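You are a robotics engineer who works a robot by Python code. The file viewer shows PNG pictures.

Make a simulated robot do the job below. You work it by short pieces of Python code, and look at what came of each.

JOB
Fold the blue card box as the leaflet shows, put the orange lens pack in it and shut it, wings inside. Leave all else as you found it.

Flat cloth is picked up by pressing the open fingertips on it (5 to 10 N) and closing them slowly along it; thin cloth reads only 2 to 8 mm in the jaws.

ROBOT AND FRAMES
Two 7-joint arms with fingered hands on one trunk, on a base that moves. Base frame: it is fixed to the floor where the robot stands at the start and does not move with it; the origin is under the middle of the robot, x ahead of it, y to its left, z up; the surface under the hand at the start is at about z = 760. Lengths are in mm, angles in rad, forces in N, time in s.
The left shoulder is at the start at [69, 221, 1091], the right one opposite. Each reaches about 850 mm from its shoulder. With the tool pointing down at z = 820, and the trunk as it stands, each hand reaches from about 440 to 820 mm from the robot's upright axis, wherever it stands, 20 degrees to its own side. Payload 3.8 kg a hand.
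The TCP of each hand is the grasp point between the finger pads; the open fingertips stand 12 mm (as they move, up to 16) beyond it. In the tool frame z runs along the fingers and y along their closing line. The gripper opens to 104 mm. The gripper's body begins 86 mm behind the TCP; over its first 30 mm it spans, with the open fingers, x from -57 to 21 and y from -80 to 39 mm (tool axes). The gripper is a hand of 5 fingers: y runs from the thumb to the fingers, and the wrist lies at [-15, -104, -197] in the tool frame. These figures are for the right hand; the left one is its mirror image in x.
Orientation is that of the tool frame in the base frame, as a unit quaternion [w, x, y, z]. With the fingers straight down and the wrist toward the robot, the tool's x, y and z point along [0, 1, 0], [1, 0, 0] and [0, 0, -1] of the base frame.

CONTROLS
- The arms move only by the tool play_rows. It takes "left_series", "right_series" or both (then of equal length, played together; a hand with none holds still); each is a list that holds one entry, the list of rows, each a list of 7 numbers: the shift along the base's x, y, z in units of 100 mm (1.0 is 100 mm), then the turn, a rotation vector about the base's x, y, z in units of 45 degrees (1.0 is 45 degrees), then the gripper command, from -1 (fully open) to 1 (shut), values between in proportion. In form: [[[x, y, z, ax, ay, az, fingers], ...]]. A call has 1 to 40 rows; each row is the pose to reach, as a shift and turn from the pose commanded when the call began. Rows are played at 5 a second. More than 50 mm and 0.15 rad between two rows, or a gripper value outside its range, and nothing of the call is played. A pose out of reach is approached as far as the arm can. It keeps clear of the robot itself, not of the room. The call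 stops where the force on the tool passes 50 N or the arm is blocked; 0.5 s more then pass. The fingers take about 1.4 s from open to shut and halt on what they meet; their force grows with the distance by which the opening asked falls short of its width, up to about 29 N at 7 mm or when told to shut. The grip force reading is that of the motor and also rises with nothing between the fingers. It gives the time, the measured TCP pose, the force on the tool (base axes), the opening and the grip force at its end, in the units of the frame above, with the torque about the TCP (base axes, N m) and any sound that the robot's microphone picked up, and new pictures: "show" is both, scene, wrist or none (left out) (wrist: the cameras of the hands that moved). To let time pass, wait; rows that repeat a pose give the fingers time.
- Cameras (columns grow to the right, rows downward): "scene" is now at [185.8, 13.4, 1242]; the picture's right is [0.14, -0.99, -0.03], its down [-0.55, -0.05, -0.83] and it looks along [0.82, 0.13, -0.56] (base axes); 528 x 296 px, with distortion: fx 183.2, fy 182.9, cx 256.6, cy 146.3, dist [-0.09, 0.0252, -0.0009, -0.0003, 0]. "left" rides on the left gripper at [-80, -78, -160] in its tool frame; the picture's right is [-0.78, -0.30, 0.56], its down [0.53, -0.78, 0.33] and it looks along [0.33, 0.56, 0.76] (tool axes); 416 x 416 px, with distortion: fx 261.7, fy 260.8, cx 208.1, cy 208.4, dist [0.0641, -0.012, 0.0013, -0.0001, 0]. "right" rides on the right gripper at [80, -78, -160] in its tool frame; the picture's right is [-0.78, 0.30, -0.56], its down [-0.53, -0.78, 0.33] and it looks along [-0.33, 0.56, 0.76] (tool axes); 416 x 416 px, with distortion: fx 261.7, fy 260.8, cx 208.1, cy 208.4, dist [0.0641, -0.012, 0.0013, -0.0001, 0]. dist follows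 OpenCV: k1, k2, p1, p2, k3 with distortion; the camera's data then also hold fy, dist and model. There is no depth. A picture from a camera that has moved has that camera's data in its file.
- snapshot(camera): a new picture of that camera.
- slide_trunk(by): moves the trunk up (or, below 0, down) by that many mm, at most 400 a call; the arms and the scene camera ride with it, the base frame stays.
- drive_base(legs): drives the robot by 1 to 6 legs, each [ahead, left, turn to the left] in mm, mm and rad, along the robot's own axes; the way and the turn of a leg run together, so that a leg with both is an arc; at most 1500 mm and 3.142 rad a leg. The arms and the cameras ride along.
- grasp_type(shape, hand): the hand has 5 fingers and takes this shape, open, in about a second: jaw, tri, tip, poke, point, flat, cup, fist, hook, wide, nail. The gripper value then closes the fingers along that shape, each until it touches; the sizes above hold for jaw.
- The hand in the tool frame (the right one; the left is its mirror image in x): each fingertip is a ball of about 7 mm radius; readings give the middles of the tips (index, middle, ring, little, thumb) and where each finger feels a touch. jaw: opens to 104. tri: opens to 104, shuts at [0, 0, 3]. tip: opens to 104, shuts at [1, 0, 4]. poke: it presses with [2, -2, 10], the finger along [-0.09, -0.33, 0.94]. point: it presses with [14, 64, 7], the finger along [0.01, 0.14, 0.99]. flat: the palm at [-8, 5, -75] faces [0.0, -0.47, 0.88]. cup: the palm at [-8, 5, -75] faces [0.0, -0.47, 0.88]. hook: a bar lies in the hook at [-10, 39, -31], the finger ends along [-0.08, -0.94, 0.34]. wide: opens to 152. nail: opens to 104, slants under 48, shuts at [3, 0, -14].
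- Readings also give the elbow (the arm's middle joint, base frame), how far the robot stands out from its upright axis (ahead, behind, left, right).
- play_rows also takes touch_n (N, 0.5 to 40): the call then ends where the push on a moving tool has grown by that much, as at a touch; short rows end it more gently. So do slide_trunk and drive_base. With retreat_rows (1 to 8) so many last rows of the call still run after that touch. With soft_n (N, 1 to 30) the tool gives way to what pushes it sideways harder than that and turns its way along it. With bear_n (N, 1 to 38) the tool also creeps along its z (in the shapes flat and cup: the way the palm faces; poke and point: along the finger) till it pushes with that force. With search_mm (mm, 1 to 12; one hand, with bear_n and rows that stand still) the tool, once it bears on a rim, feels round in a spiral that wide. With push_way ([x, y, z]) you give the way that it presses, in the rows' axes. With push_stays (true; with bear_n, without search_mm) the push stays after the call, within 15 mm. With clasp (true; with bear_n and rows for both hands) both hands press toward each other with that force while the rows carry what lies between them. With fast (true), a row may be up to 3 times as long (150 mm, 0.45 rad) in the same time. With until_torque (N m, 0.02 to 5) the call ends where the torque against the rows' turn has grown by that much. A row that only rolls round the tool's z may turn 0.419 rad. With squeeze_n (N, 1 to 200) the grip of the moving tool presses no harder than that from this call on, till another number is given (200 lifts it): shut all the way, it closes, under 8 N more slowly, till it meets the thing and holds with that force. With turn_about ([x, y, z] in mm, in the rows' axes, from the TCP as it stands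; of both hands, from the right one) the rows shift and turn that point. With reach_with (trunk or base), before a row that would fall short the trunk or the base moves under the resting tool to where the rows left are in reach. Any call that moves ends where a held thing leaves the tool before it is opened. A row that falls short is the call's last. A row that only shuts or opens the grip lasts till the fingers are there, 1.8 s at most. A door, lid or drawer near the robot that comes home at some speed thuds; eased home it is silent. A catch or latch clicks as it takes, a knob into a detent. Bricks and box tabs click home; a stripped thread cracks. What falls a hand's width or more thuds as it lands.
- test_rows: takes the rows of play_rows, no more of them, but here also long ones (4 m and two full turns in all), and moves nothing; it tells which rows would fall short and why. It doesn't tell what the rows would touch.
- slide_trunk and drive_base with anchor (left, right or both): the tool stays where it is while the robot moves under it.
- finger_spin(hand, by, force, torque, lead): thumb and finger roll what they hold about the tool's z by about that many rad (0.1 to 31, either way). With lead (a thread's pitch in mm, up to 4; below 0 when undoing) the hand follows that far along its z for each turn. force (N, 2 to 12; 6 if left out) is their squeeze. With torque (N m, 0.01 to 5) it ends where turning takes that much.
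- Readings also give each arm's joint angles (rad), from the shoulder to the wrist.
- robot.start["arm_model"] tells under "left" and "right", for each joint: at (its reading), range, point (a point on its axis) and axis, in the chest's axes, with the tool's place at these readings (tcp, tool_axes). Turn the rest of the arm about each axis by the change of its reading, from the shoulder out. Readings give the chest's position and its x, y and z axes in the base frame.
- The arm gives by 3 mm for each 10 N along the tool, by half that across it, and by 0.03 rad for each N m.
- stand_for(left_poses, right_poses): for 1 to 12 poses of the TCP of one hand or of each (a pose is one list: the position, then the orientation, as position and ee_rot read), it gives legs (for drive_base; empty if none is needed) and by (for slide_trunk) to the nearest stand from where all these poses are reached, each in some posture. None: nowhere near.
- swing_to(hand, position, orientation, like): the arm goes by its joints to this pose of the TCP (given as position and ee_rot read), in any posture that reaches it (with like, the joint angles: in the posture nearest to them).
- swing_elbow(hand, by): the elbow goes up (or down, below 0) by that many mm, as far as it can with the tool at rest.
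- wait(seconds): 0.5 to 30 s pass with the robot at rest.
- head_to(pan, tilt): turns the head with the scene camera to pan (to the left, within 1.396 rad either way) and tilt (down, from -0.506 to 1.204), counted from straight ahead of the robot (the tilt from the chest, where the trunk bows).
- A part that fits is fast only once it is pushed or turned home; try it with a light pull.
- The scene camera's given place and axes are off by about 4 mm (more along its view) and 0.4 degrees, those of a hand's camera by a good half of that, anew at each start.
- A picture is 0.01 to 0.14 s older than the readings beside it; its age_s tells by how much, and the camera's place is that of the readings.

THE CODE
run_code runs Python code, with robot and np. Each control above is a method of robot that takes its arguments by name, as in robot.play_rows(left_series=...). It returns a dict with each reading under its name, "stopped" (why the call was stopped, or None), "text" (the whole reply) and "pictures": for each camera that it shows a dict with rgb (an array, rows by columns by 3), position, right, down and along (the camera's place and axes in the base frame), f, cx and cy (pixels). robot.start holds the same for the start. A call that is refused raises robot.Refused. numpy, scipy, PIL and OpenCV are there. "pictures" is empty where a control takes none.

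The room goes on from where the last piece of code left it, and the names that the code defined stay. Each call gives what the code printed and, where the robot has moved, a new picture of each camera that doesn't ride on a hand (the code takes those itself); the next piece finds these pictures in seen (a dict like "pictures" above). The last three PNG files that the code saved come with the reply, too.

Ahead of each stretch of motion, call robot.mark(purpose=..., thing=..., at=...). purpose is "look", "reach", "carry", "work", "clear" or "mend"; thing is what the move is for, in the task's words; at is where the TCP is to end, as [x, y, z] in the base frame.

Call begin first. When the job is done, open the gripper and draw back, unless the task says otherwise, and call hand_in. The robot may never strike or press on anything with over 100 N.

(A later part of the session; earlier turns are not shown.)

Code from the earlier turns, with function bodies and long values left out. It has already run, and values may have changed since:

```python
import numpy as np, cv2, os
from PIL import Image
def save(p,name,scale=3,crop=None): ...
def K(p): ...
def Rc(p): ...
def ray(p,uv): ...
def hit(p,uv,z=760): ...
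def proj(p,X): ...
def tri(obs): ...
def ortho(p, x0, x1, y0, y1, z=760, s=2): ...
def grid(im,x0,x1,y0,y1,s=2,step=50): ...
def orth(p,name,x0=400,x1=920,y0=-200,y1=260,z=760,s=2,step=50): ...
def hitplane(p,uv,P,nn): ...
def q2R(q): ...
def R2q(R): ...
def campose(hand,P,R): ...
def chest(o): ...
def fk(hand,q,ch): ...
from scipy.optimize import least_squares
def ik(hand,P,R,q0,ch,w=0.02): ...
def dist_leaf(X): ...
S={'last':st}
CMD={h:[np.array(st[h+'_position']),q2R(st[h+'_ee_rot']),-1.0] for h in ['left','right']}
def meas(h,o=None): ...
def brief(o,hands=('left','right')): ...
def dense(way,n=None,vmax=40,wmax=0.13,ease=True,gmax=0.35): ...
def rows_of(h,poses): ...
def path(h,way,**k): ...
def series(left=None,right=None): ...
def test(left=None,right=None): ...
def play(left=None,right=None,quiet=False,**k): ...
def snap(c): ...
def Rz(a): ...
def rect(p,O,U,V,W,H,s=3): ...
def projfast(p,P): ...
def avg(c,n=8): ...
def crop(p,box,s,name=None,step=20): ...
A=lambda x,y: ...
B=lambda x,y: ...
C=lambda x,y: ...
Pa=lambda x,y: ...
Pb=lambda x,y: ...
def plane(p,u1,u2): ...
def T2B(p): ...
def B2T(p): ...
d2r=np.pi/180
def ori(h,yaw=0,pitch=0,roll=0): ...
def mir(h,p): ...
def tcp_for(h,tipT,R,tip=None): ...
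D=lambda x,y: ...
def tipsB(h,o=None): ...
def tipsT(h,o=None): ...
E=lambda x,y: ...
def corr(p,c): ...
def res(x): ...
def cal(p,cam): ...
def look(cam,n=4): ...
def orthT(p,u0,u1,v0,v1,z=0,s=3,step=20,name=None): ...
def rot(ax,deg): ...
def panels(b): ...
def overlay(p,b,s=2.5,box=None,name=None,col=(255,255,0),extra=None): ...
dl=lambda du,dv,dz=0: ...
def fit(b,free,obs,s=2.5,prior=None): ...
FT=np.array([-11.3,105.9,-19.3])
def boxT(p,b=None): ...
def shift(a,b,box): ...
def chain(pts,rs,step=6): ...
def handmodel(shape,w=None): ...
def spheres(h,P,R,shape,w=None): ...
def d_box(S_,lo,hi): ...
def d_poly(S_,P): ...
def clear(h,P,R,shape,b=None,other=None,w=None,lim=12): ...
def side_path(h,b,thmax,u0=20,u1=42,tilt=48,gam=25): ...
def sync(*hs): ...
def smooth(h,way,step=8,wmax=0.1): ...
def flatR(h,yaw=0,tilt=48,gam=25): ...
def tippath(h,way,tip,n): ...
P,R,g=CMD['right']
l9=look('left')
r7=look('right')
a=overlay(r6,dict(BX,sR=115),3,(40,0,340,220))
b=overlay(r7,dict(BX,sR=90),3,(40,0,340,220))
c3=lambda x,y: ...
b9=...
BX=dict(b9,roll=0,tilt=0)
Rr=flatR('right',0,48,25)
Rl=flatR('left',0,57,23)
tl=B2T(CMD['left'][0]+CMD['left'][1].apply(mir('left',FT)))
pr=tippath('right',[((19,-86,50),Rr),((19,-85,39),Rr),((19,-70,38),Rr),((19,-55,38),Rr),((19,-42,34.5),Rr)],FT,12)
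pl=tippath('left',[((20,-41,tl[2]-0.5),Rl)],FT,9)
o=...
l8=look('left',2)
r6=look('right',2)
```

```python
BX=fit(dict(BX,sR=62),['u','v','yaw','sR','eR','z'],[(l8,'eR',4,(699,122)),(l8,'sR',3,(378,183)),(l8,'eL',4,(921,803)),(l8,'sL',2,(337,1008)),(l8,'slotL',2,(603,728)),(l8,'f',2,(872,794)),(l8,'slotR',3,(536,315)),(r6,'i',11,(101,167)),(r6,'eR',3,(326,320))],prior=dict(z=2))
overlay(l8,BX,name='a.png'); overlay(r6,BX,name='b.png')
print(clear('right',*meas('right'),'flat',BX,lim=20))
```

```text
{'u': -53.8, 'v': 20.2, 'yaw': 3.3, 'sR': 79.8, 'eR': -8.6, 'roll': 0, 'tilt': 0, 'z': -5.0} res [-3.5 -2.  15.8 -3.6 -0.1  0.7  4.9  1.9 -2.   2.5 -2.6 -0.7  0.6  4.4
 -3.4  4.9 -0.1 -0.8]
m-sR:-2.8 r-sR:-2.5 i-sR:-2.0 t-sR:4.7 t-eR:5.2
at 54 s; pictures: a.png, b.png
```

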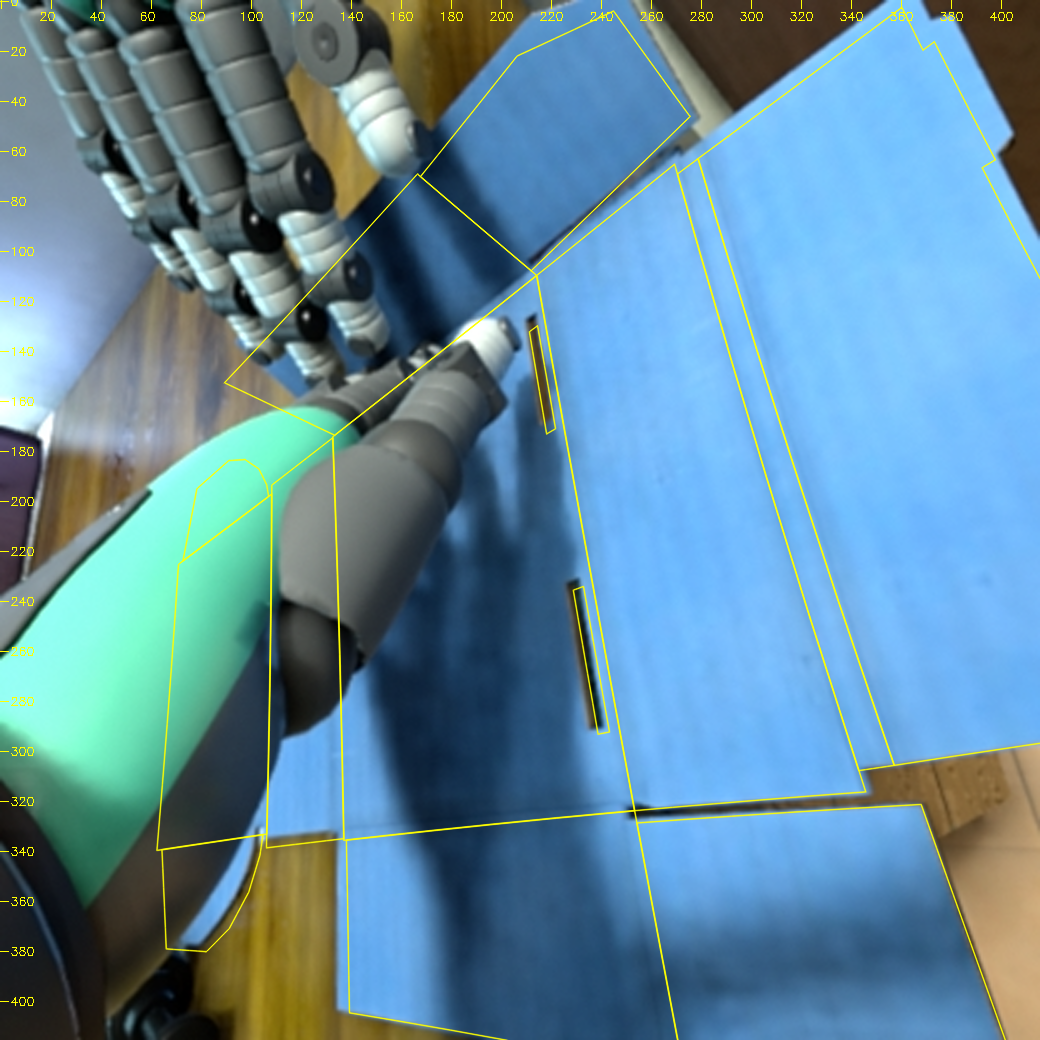

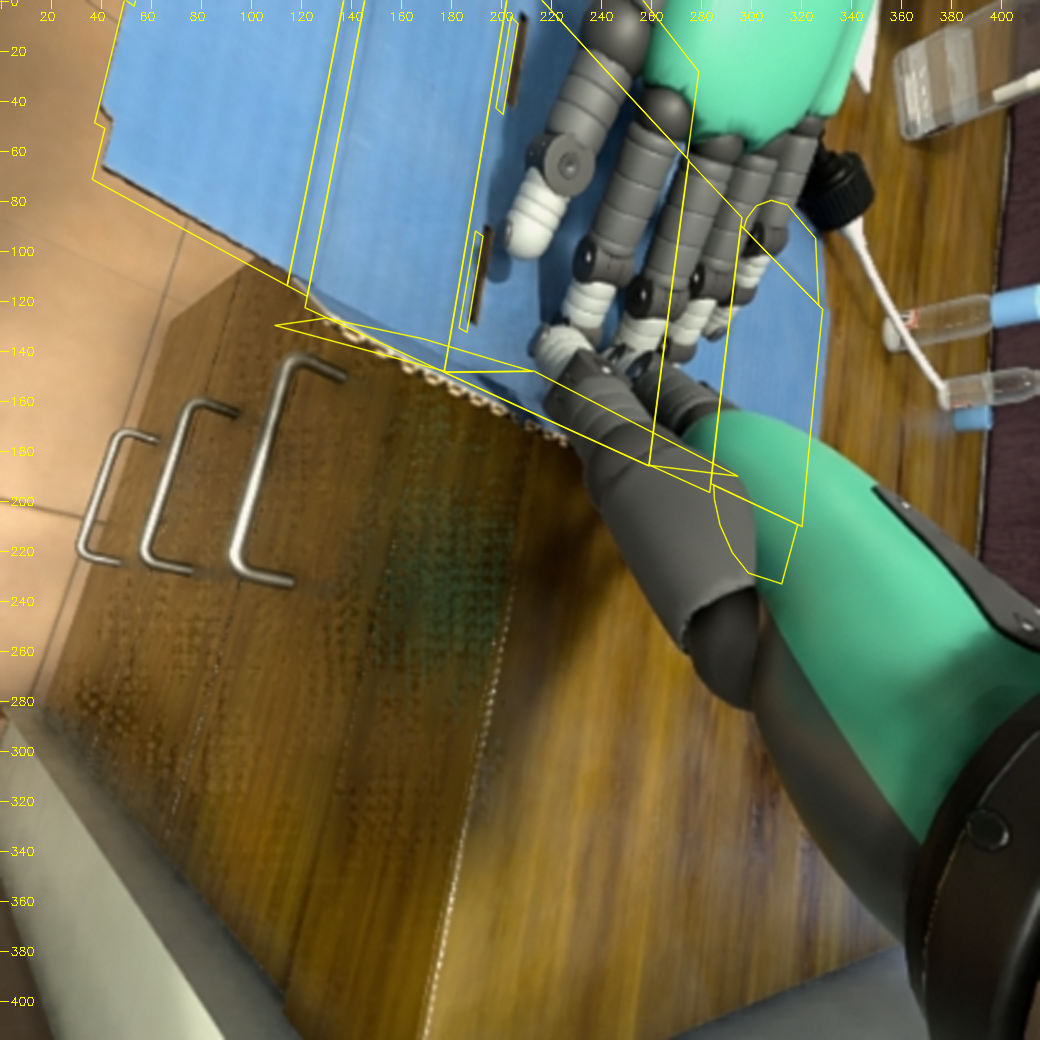

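```python
def fit(b,free,obs,s=2.5,prior=None,quiet=False):
    """obs: (pic,panel,i,uv) corner, or (pic,panel,(i,j),uv) point on that edge"""
    def f(x):
        bb=dict(b); bb.update(zip(free,x)); P=panels(bb); r=[]
        for p,k,i,uv in obs:
            uv=np.array(uv)/s-.5
            if isinstance(i,tuple):
                a,c=T2B(P[k][i[0]])-p['position'],T2B(P[k][i[1]])-p['position']; n=np.cross(a,c); n/=np.linalg.norm(n)
                r.append(ray(p,uv)@n*p['f'])
            else: r+=list(projfast(p,T2B(P[k][i])[None])[0]-uv)
        return np.r_[r,[(x[j]-b.get(k,0))/(prior or {}).get(k,1e3) for j,k in enumerate(free)]]
    r=least_squares(f,[b.get(k,0.) for k in free],loss='soft_l1'); bb=dict(b); bb.update({k:round(float(v),1) for k,v in zip(free,r.x)})
    if not quiet: print(bb,'res',np.round(f(r.x)[:-len(free)],1).tolist())
    return bb
b0=dict(u=-53,v=18,yaw=1,sR=62,eR=2)
bl=fit(b0,['u','v','yaw','sR','z','tilt','roll'],[(l8,'eR',4,(699,122)),(l8,'sR',(2,3),(360,205)),(l8,'eR',(1,2),(480,76)),(l8,'eL',4,(921,803)),(l8,'sL',2,(337,1008)),(l8,'slotL',2,(603,728)),(l8,'slotL',3,(579,579)),(l8,'f',2,(872,794)),(l8,'slotR',3,(536,315)),(l8,'base',(0,1),(490,292)),(l8,'i',10,(931,19))])
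br=fit(b0,['u','v','yaw','sR'],[(r6,'i',11,(101,167)),(r6,'i',10,(113,120)),(r6,'eR',(1,2),(440,381)),(r6,'sR',(2,3),(555,436)),(r6,'slotR',0,(482,228)),(r6,'slotR',3,(470,323)),(r6,'slotL',0,(511,104)),(r6,'slotL',3,(521,15)),(r6,'l',(1,2),(828,350))])
print(projfast(r6,tipsB('left'))*2.5+1.25,projfast(l8,tipsB('right'))*2.5+1.25)
print(projfast(r6,tipsB('right'))*2.5+1.25,projfast(l8,tipsB('left'))*2.5+1.25)
```

```text
{'u': -56.0, 'v': 18.9, 'yaw': 2.8, 'sR': 76.6, 'eR': 2, 'z': -0.5, 'tilt': -0.2, 'roll': 0.1} res [-0.2, -1.7, -0.2, -0.1, 0.3, -0.0, 0.4, 0.4, -4.8, 0.2, 9.4, 59.0, -3.0, -1.8, -0.7, -1.3, 1.1, 0.8, 0.7]
{'u': -52.6, 'v': 20.0, 'yaw': 2.6, 'sR': 59.4, 'eR': 2} res [-0.4, 0.5, 0.2, -1.4, -0.4, 0.5, 1.8, 0.2, -0.3, 1.3, -1.1, 0.4, 1.2, -0.7, 8.1]
[[557.26121501 372.56535949]
 [599.76309141 402.96582494]
 [648.79330969 383.16877783]
 [712.63523988 324.81436427]
 [523.00331351 230.78675458]] [[360.57733577 331.02938524]
 [317.27738218 370.75367347]
 [260.16363164 344.23648984]
 [186.01090908 271.01662976]
 [389.28169623 144.74822119]]
[[611.32623197 368.68996491]
 [653.99339266 396.82915528]
 [700.14981953 440.38278856]
 [759.16123257 509.08363596]
 [556.41903548 349.20895122]] [[429.1046174  367.66782789]
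 [383.53507652 395.09008004]
 [334.96584349 439.24072226]
 [267.88176632 509.92836479]
 [481.15603074 350.83645628]]
at 54 s; pictures: none, as the robot has not moved
```

```python
BX=dict(u=-54.3,v=19.4,yaw=2.7,sR=60,eR=2)
sync('left','right')
Rl=flatR('left',BX['yaw'],48,25); Rr=flatR('right',BX['yaw'],50,24)
def wallpt(s,u,th,r=33,off=10,b=None):
    c,sn=np.cos(th*d2r),np.sin(th*d2r); return boxT((u,s*(77.5+r*c+off*sn),1.5+r*sn-off*c),b)
pl=tippath('left',[((16,-15,20),Rl),(boxT((27,120,38)),Rl),(boxT((27,77.5+68,30)),Rl)],FT,12)
pr=tippath('right',[(boxT((72,-45,33)),Rr),(boxT((68,20,26)),Rr),(boxT((66,62,16)),Rr),(boxT((66,66.5,6)),Rr)],FT,12)
pr=[tuple(CMD['right'])]+pr
for i in range(0,13,1):
    j=min(i,11); print(i,clear('right',*pr[i][:2],'flat',BX,spheres('left',*pl[j][:2],'flat')),'|',clear('left',*pl[j][:2],'flat',BX))
t=test(left=pl,right=pr)
```

```text
0 m-other_m:8.8 i-other_i:9.1 m-other_r:15.4 i-other_m:15.9 m-other_i:21.6 | m-base:1.8 i-base:2.6 m-table:4.3 i-table:6.4
1 m-other_m:10.4 i-other_i:10.5 i-other_m:19.3 m-other_r:21.5 m-other_i:23.0 | m-table:11.7
2 m-other_m:17.3 i-other_i:17.9 i-other_m:22.1 | 
3  | 
4  | 
5  | 
6  | 
7  | 
8  | 
9  | 
10 m-table:10.5 | 
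11 m-base:1.6 i-base:2.3 m-table:4.1 i-table:11.5 | 
12 m-base:-3.3 i-base:-2.6 m-table:-0.8 m-sL:3.8 i-sL:4.7 i-table:8.9 r-table:10.4 | 
every row is in reach
left fingertips at the last pose, as now bent (base frame): [[328.0, 159.0, 786.0], [354.0, 163.0, 786.0], [368.0, 177.0, 798.0], [373.0, 203.0, 820.0], [281.0, 172.0, 807.0]]
right fingertips at the last pose, as now bent (base frame): [[379.0, 85.0, 766.0], [404.0, 89.0, 766.0], [422.0, 79.0, 778.0], [435.0, 56.0, 799.0], [337.0, 57.0, 787.0]]
at 54 s; pictures: scene
```

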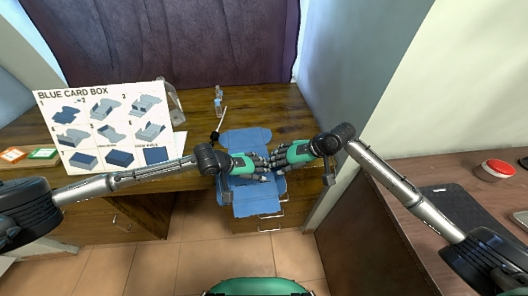

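```python
robot.mark(purpose='reach',thing='left side wall of the blue card box',at=list(pl[-1][0]))
o=play(left=pl,right=pr); print(tipsT('left')[:3],tipsT('right')[:3])
l9=look('left'); r7=look('right')
overlay(l9,BX,name='a.png'); overlay(r7,BX,name='b.png')
```

```text
t 56.9 stopped None {}
  left [293.3, 253.2, 786.8] [-0.135, 0.951, 0.252, 0.114] F [-0.4, 0.0, 0.2] T [0.0, -0.02, 0.0] w 0.1 g 0.0 elb [10.7, 501.3, 1122.2]
  right [376.4, -13.1, 762.1] [0.127, 0.099, 0.983, -0.088] F [0.0, -0.6, 1.2] T [0.17, -0.07, -0.01] w 0.0 g 0.0 elb [90.4, -311.3, 929.7]
   > right_touch: [[12.8, 98.7, -20.9], [-8.7, 107.1, -15.3], -, -, -]
   > left joints allow a turn about the tool's z of: [3.491, -1.92]
   > right joints allow a turn about the tool's z of: [1.92, -2.793]
[[-57.8 167.3  27.9]
 [-32.6 168.   26.8]
 [-17.7 181.3  39.1]] [[-15.   90.5   9.5]
 [ 10.9  92.2   9.5]
 [ 27.4  78.2  19.2]]
at 57 s; pictures: scene, a.png, b.png
```

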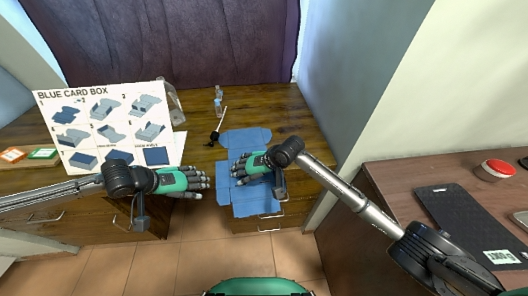

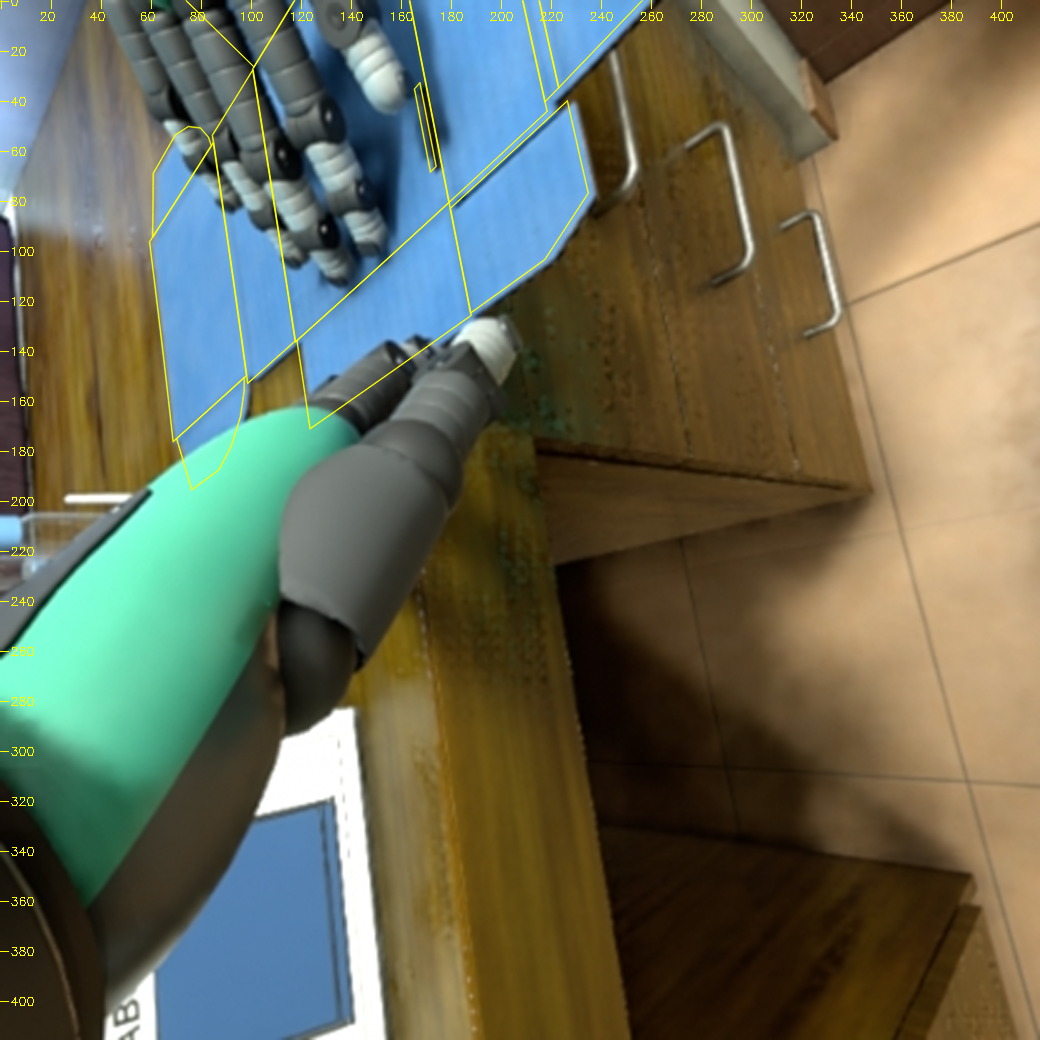

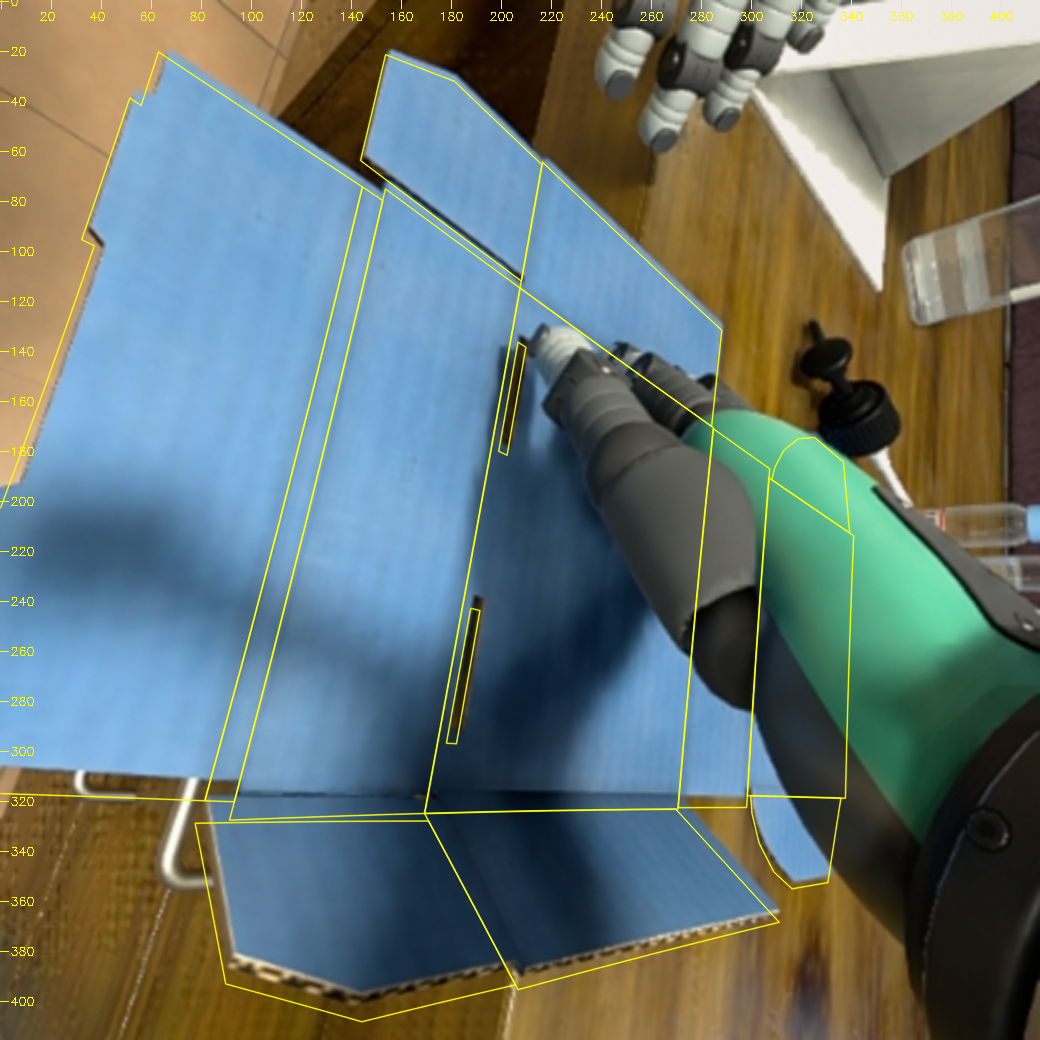

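```python
BX=dict(u=-54.3,v=20.5,yaw=2.5,sR=60,eR=2)
sync('left','right')
u0=24
W=[(u0,64,-1),(u0,51,-13),(u0,39,-23),(u0,37,-14),(u0,35,-2),(u0+3,31,13)]
way=[(boxT((u,77.5+r,z)),Rl) for u,r,z in W]+[(wallpt(1,42,58,33,7),Rl),(wallpt(1,57,76,34,5),Rl),(wallpt(1,66,92,34,2),Rl),((10.5,91.5,35.5),Rl)]
pl=tippath('left',way,FT,22)
for P,R,g in pl[::2]: print(B2T(P+R.apply(mir('left',FT))).round(),clear('left',P,R,'flat',None,spheres('right',*meas('right'),'flat'),lim=8))
P,R,g=CMD['right']; pr=[(P+[0,0,-z],R,g) for z in (1,2,3)]
robot.mark(purpose='work',thing='left side wall of the blue card box',at=list(pl[-1][0]))
o=play(left=pl,right=pr); print(tipsT('left')[:3],tipsT('right')[:3])
l9=look('left'); r7=look('right')
overlay(l9,dict(BX,sL=110),name='a.png'); overlay(r7,dict(BX,sL=110),name='b.png')
```

```text
[-33. 168.  24.] 
[-35. 165.   9.] 
[-36. 159.  -5.] 
[-36. 147. -16.] 
[-35. 137. -18.] 
[-35. 134.  -3.] 
[-32. 130.  13.] 
[-20. 125.  23.] 
[ -8. 118.  30.] 
[  3. 108.  34.] 
[10. 95. 36.] m-other_m:9.7 i-other_i:10.0 m-other_r:14.1 i-other_m:15.1
t 61.8 stopped None {}
  left [343.5, 185.2, 793.6] [-0.133, 0.951, 0.254, 0.114] F [-3.4, 8.7, -1.7] T [0.03, 0.02, 0.17] w 96.1 g 0.0 elb [79.6, 468.1, 1087.2]
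  right [377.1, -17.6, 759.8] [0.128, 0.107, 0.982, -0.084] F [0.5, -9.8, 5.8] T [0.7, -0.19, -0.35] w 96.1 g 0.0 elb [87.5, -313.3, 928.3]
   > left_touch: [[-14.6, 103.3, -21.3], [8.3, 112.2, -16.5], -, -, -]
   > right_touch: [[14.4, 99.4, -25.1], [-7.5, 107.7, -20.8], -, -, -]
   > left joints allow a turn about the tool's z of: [3.316, -2.793]
   > right joints allow a turn about the tool's z of: [1.92, -2.793]
[[-15.3  96.1  34.6]
 [ 10.8  98.3  32.2]
 [ 25.2 108.6  46.4]] [[-11.6  83.6   6.8]
 [ 11.4  84.1   6.2]
 [ 28.8  72.6  18. ]]
at 62 s; pictures: scene, a.png, b.png
```

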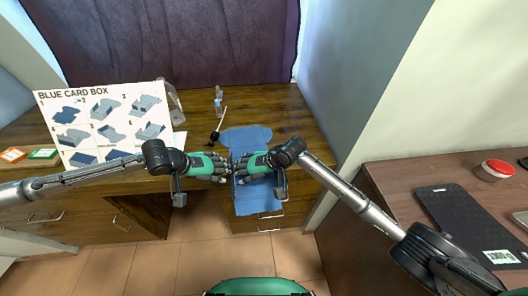

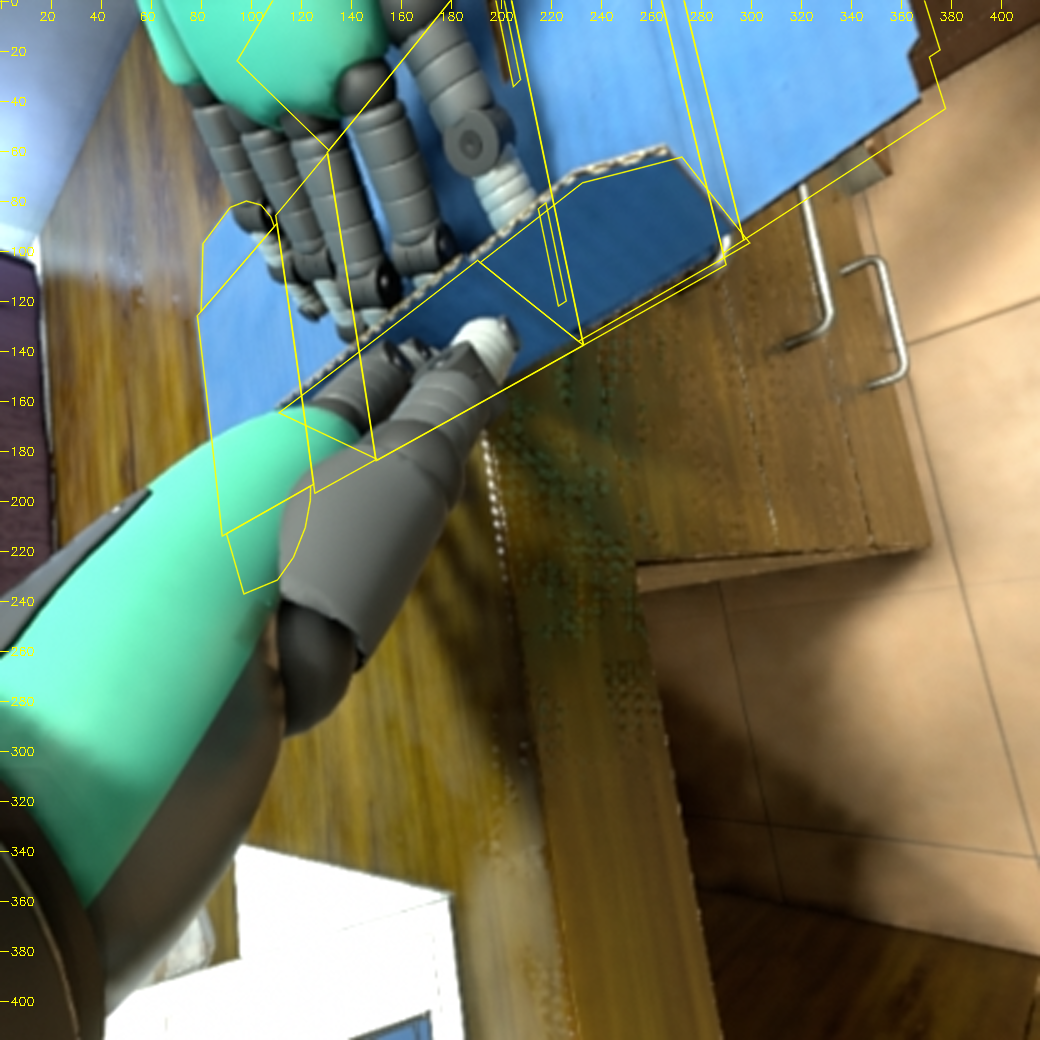

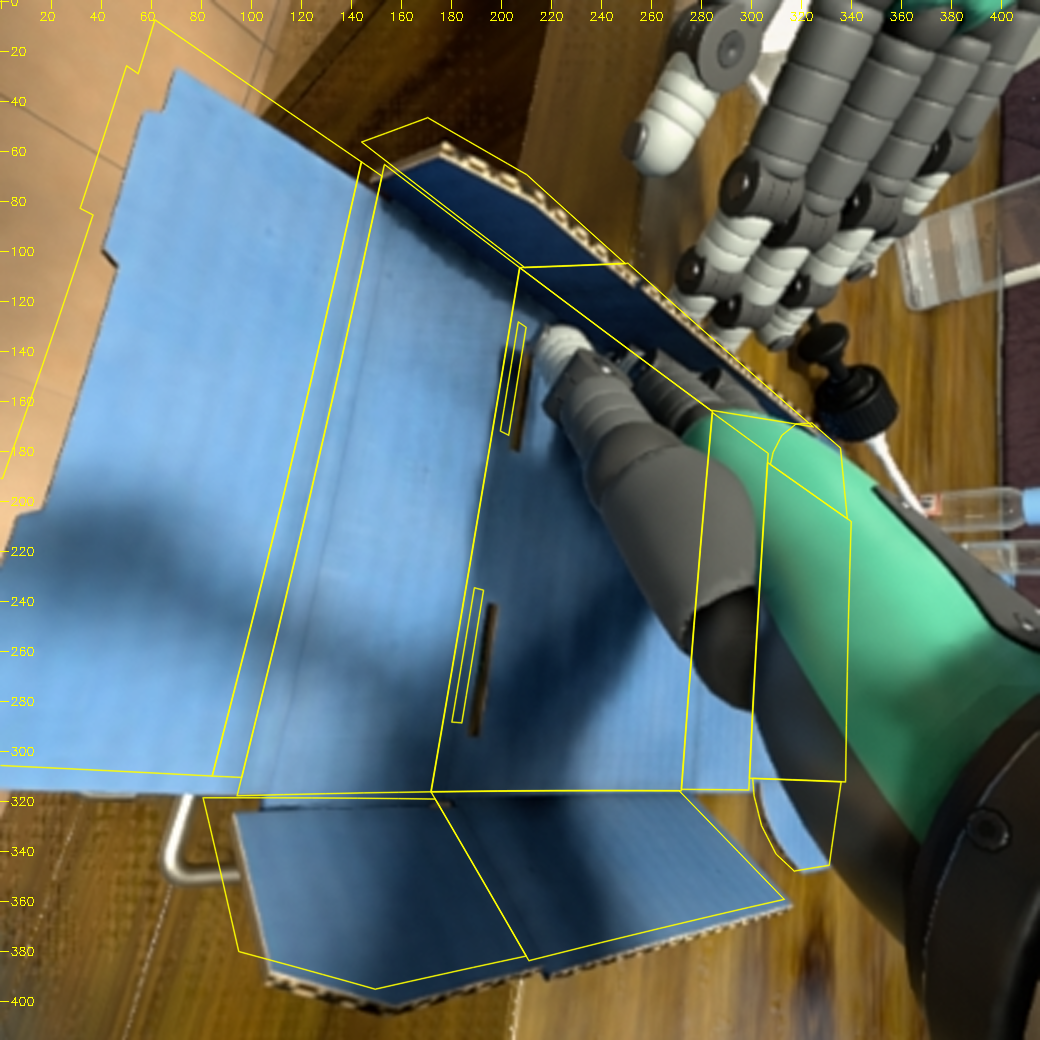

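```python
b1=fit(dict(BX,sL=108,eL=3),['u','v','yaw','sL','sR'],[(r7,'i',2,(176,67)),(r7,'eR',4,(234,815)),(r7,'sR',2,(792,907)),(r7,'sR',3,(546,977)),(r7,'slotR',0,(487,604)),(r7,'slotR',3,(469,736)),(r7,'slotL',0,(511,450)),(r7,'eL',3,(443,147))])
b2=fit(dict(BX,sL=108,eL=3),['u','v','yaw','sL'],[(l9,'i',2,(920,100)),(l9,'sL',2,(278,407)),(l9,'eL',3,(666,148)),(l9,'slotL',0,(508,85)),(l9,'f',2,(720,258))])
BX=dict(u=(b1['u']+b2['u'])/2,v=(b1['v']+b2['v'])/2+1.5,yaw=(b1['yaw']+b2['yaw'])/2,sL=58,sR=59,eL=2,eR=2); print(BX)
sync('left','right')
Rl=flatR('left',BX['yaw'],50,25); Rr=flatR('right',BX['yaw'],50,25)
pl=tippath('left',[(wallpt(1,64,92,32,10),Rl),(wallpt(1,68,74,32,10),Rl),(wallpt(1,76,56,32,11),Rl),(wallpt(1,80,50,32,12),Rl)],FT,7)
pr=[tuple(CMD['right'])]*4+tippath('right',[(boxT((66,45,24)),Rr),(boxT((74,-40,58)),Rr),(boxT((80,-100,60)),Rr),(boxT((80,-120,48)),Rr),(boxT((80,-120,30)),Rr),(wallpt(-1,80,50,32,12),Rr)],FT,15)
for P,R,g in pr[4:]: print(B2T(P+R.apply(FT)).round(),clear('right',P,R,'flat',BX,lim=10))
t=test(left=pl,right=pr)
robot.mark(purpose='reach',thing='side walls of the blue card box',at=list(pr[-1][0]))
o=play(left=pl,right=pr); print(tipsT('left')[:3],tipsT('right')[:3])
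l9=look('left'); r7=look('right')
overlay(l9,BX,name='a.png'); overlay(r7,BX,name='b.png')
```

```text
{'u': -48.3, 'v': 17.4, 'yaw': 3.2, 'sR': 58.5, 'eR': 2, 'sL': 104.0, 'eL': 3} res [0.1, -3.4, -0.4, 1.8, -0.0, -0.2, 0.6, 0.4, 0.6, -0.2, -0.2, 0.1, 0.4, -0.8, 0.7, 0.2]
{'u': -52.2, 'v': 14.0, 'yaw': 1.4, 'sR': 60, 'eR': 2, 'sL': 103.1, 'eL': 3} res [1.1, 0.2, -3.0, -0.1, -0.4, -0.0, 11.8, 41.7, -3.8, -2.2]
{'u': -50.25, 'v': 17.2, 'yaw': 2.3, 'sL': 58, 'sR': 59, 'eL': 2, 'eR': 2}
[13. 80. 11.] m-base:1.9 i-base:2.2 m-table:4.4 i-table:8.4
[14. 69. 21.] 
[15. 53. 29.] 
[18. 37. 35.] 
[20. 21. 42.] 
[22.  4. 48.] 
[ 24. -12.  55.] 
[ 27. -29.  58.] 
[ 29. -46.  59.] 
[ 31. -63.  59.] 
[ 34. -81.  59.] 
[ 34. -96.  50.] wrist-wall:5.7
[ 35. -99.  35.] wrist-wall:2.4
[ 34. -92.  23.] wrist-wall:9.2
[ 34. -87.  18.] 
every row is in reach
left fingertips at the last pose, as now bent (base frame): [[391.0, 123.0, 779.0], [416.0, 127.0, 778.0], [430.0, 140.0, 790.0], [435.0, 166.0, 812.0], [344.0, 136.0, 798.0]]
right fingertips at the last pose, as now bent (base frame): [[419.0, -84.0, 775.0], [443.0, -81.0, 775.0], [461.0, -90.0, 787.0], [474.0, -113.0, 808.0], [377.0, -112.0, 796.0]]
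t 66.2 stopped None {}
  left [357.6, 214.9, 773.1] [-0.108, 0.957, 0.245, 0.114] F [-0.2, 0.1, 0.9] T [0.0, 0.01, -0.04] w 0.1 g 0.0 elb [61.7, 476.8, 1087.8]
  right [413.2, -183.8, 772.1] [0.127, 0.1, 0.982, -0.098] F [-1.2, 0.1, 1.9] T [0.14, -0.03, 0.0] w 96.1 g 0.1 elb [66.0, -394.6, 963.2]
   > right_touch: [[12.8, 95.4, -20.3], -, -, -, -]
   > left joints allow a turn about the tool's z of: [3.142, -2.094]
   > right joints allow a turn about the tool's z of: [2.443, -2.618]
[[ -0.4 121.9  18.7]
 [ 25.1 121.8  18.9]
 [ 40.2 135.7  30.1]] [[  4.9 -83.7  16. ]
 [ 29.9 -81.7  17. ]
 [ 46.2 -95.5  27.3]]
at 66 s; pictures: scene, a.png, b.png
```

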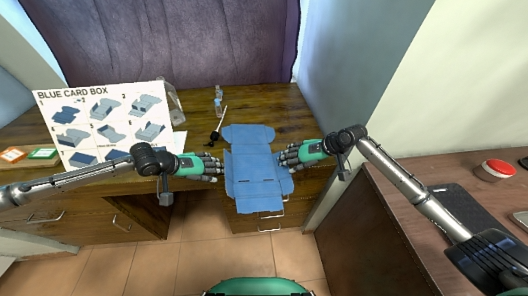

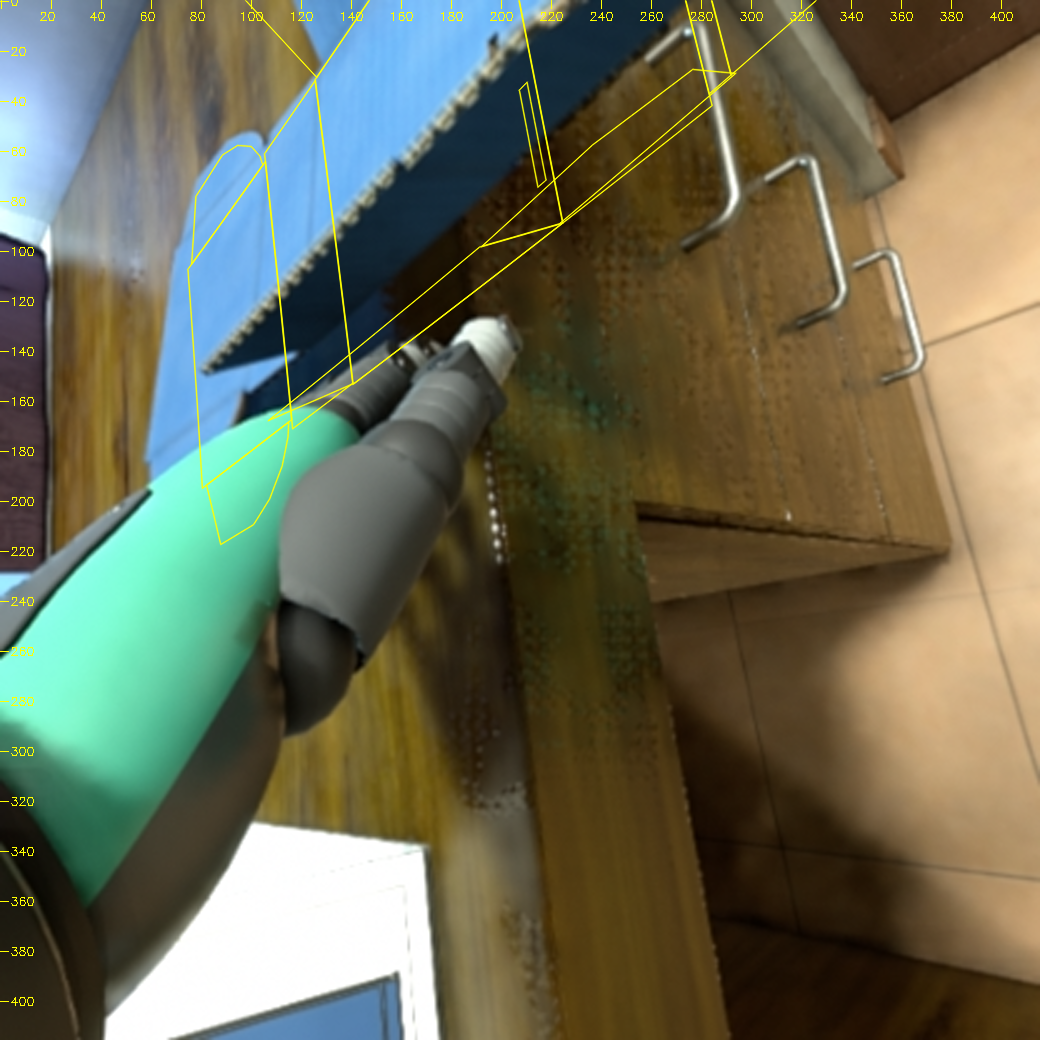

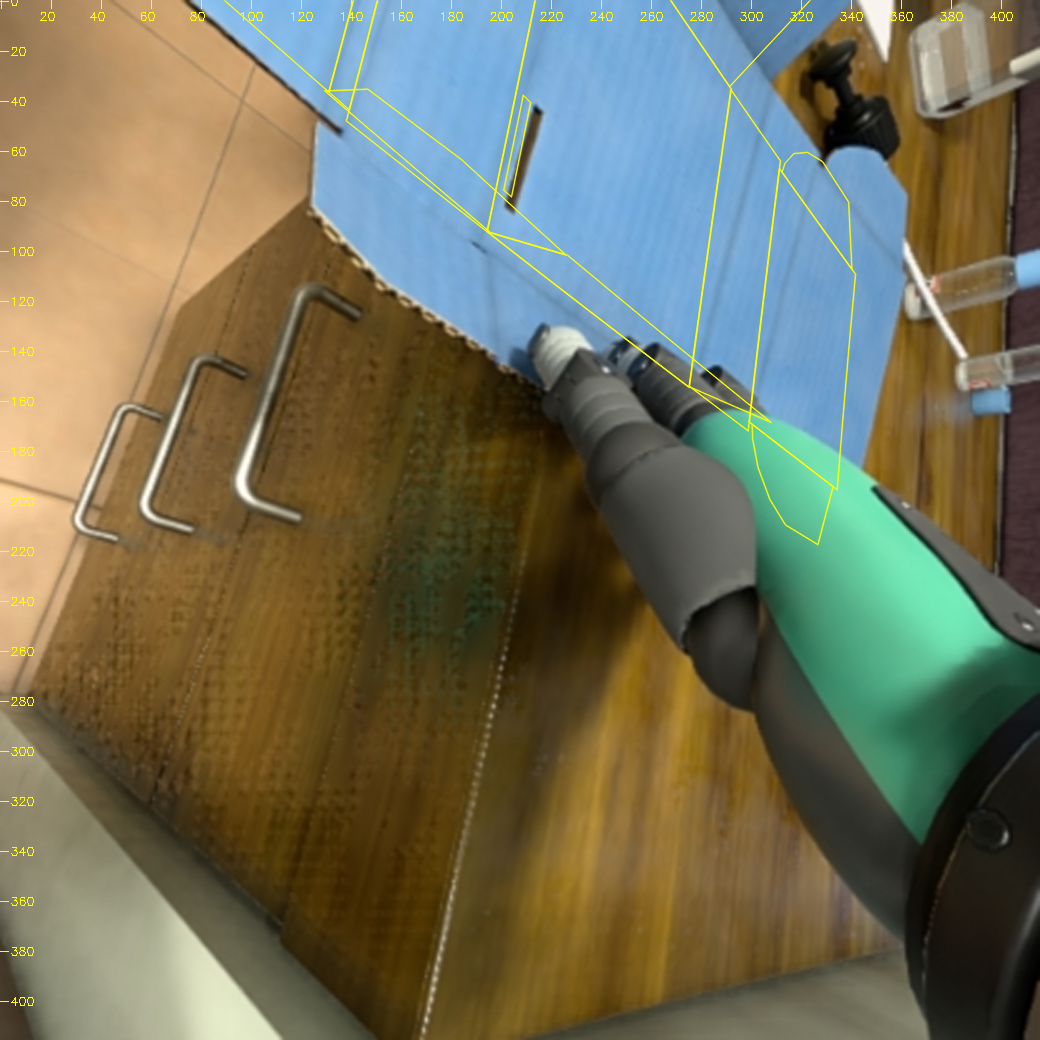

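```python
p7=look('scene')
b1=fit(dict(BX,roll=15,z=20,sR=40),['u','v','yaw','roll','tilt','z','sR'],[(r7,'slotR',0,(535,105)),(r7,'slotR',3,(506,210)),(r7,'eR',3,(311,207)),(r7,'eR',(1,2),(450,331)),(r7,'base',0,(486,250)),(r7,'base',2,(727,98)),(r7,'sL',(1,2),(772,79)),(r7,'i',(11,0),(230,35)),(r7,'f',3,(341,131)),(r7,'l',2,(906,228))])
b2=fit(b1,['sL'],[(l9,'sL',2,(202,371)),(l9,'sL',3,(396,160))])
overlay(l9,b2,name='a.png'); overlay(r7,b2,name='b.png'); overlay(p7,b2,6,(180,100,360,230),'c.png')
```

```text
{'u': -47.6, 'v': 11.4, 'yaw': 1.2, 'sL': 58, 'sR': 21.6, 'eL': 2, 'eR': 2, 'roll': 1.5, 'z': 3.8, 'tilt': 4.1} res [-1.4, 1.7, 1.0, -1.8, -3.0, -0.4, -0.2, 1.5, -0.9, 13.7, -2.3, 0.5, -0.8, 0.8, 4.8, -1.8, 20.4]
{'u': -47.6, 'v': 11.4, 'yaw': 1.2, 'sL': 75.3, 'sR': 21.6, 'eL': 2, 'eR': 2, 'roll': 1.5, 'z': 3.8, 'tilt': 4.1} res [2.0, -7.0, 13.9, 0.2]
at 66 s; pictures: a.png, b.png, c.png
```

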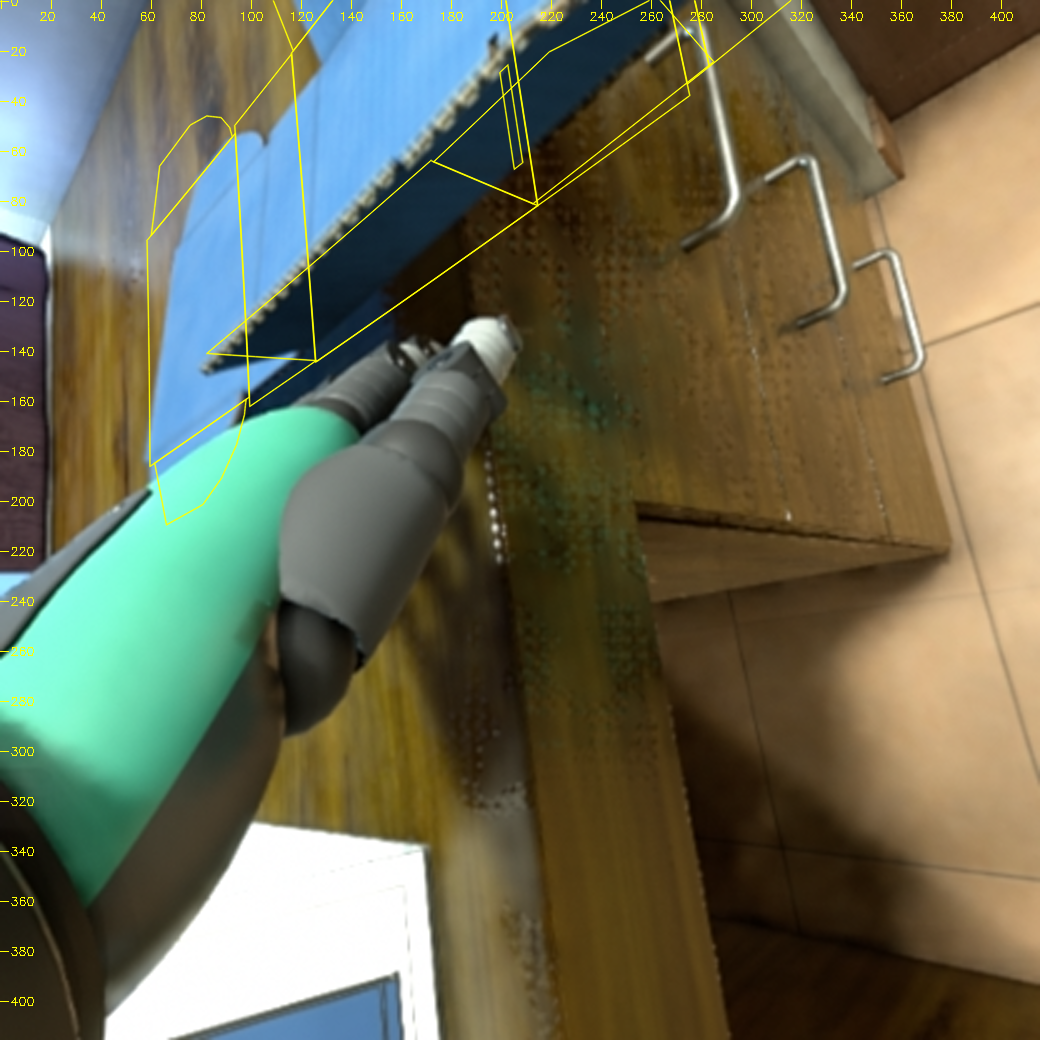

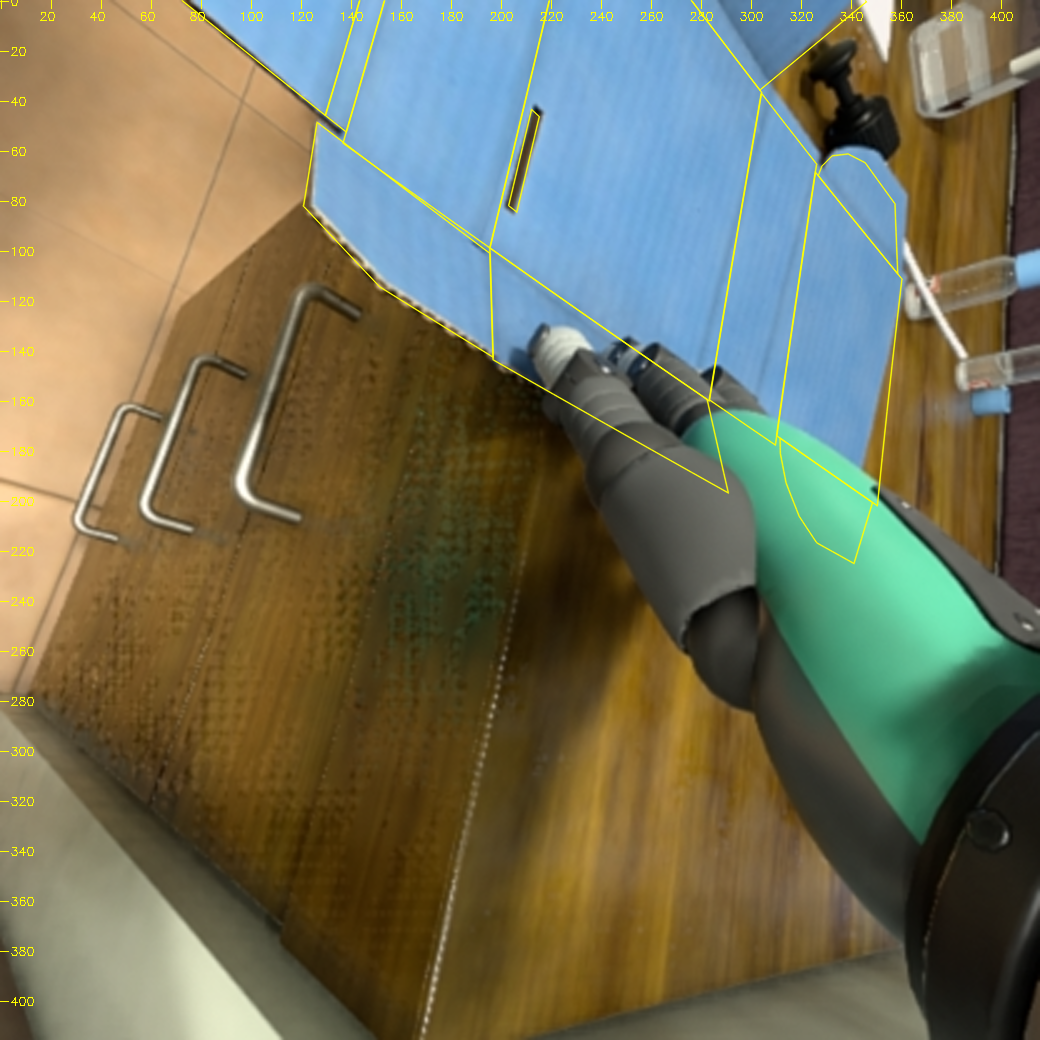

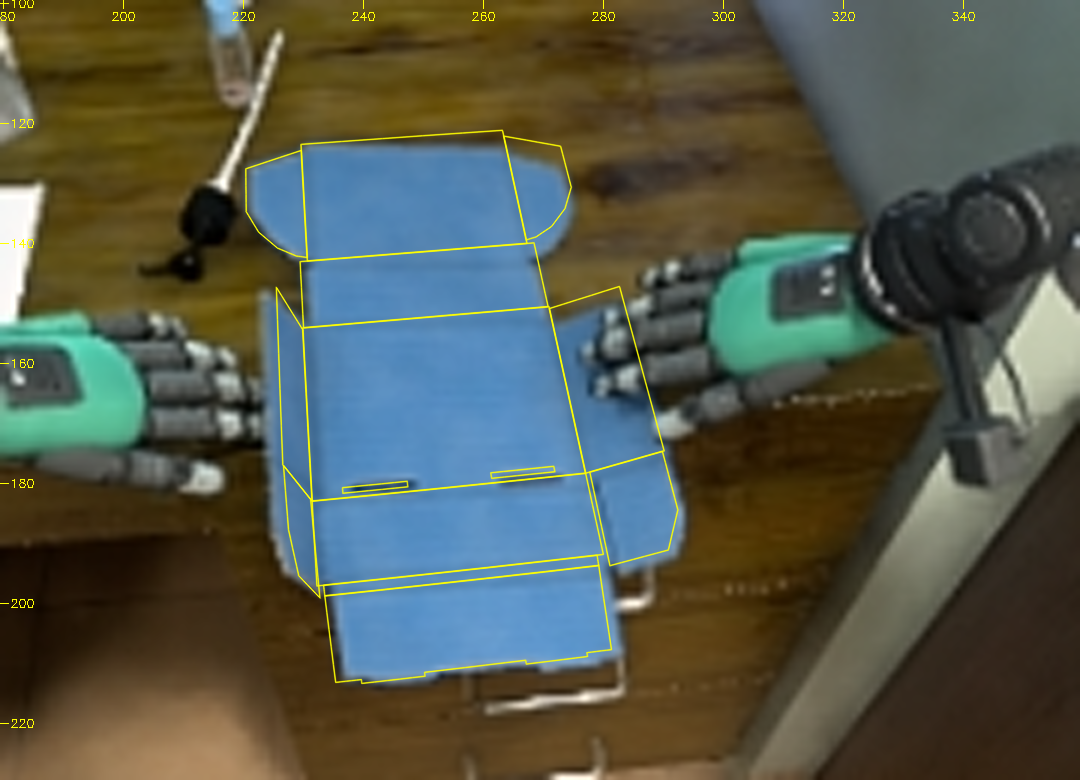

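```python
BX=dict(u=-49,v=11,yaw=1.5,sL=56,sR=58,eL=2,eR=2)
sync('left','right')
Rr=flatR('right',1.5,48,29)
pr=tippath('right',[((24,-88,38),Rr),((14,-100,56),Rr),((6,-122,54),Rr),((4,-126,34),Rr),((6,-120,18),Rr),((10,-106,15),Rr)],FT,14)
cl=[clear('right',P,R,'flat',None,lim=30) for P,R,g in pr]; print(cl)
```

```text
['m-table:12.7 i-table:13.1 wrist-wall:21.7 r-table:24.3', 'i-table:20.5 m-table:20.6 wrist-wall:29.1', 'i-table:29.3 m-table:30.0', '', '', '', '', '', '', 'm-table:27.2', 'm-table:18.0 i-table:23.0', 'm-table:10.7 i-table:16.4 r-table:23.2', 'm-table:9.0 i-table:13.7 r-table:21.5', 'm-table:8.2 i-table:12.4 r-table:20.7']
at 66 s; pictures: none, as the robot has not moved
```

```python
robot.mark(purpose='mend',thing='right side wall of the blue card box',at=list(pr[-1][0]))
o=play(right=pr); print(tipsT('left')[:3],tipsT('right')[:3])
l9=look('left'); r7=look('right'); p7=look('scene')
overlay(l9,BX,name='a.png'); overlay(r7,BX,name='b.png'); overlay(p7,BX,6,(180,100,360,230),'c.png')
```

```text
t 69.7 stopped None {}
  right [388.7, -205.0, 770.8] [0.15, 0.138, 0.973, -0.108] F [-0.9, 0.7, 0.1] T [0.01, 0.01, -0.03] w 96.1 g 0.0 elb [32.8, -417.2, 967.5]
   > right joints allow a turn about the tool's z of: [1.92, -2.967]
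[[ -0.4 121.9  18.7]
 [ 25.1 121.8  18.9]
 [ 40.2 135.7  30.1]] [[ -16.2 -104.4   13.9]
 [   9.4 -105.2   13.2]
 [  25.2 -118.    27.1]]
at 70 s; pictures: scene, a.png, b.png, c.png
```

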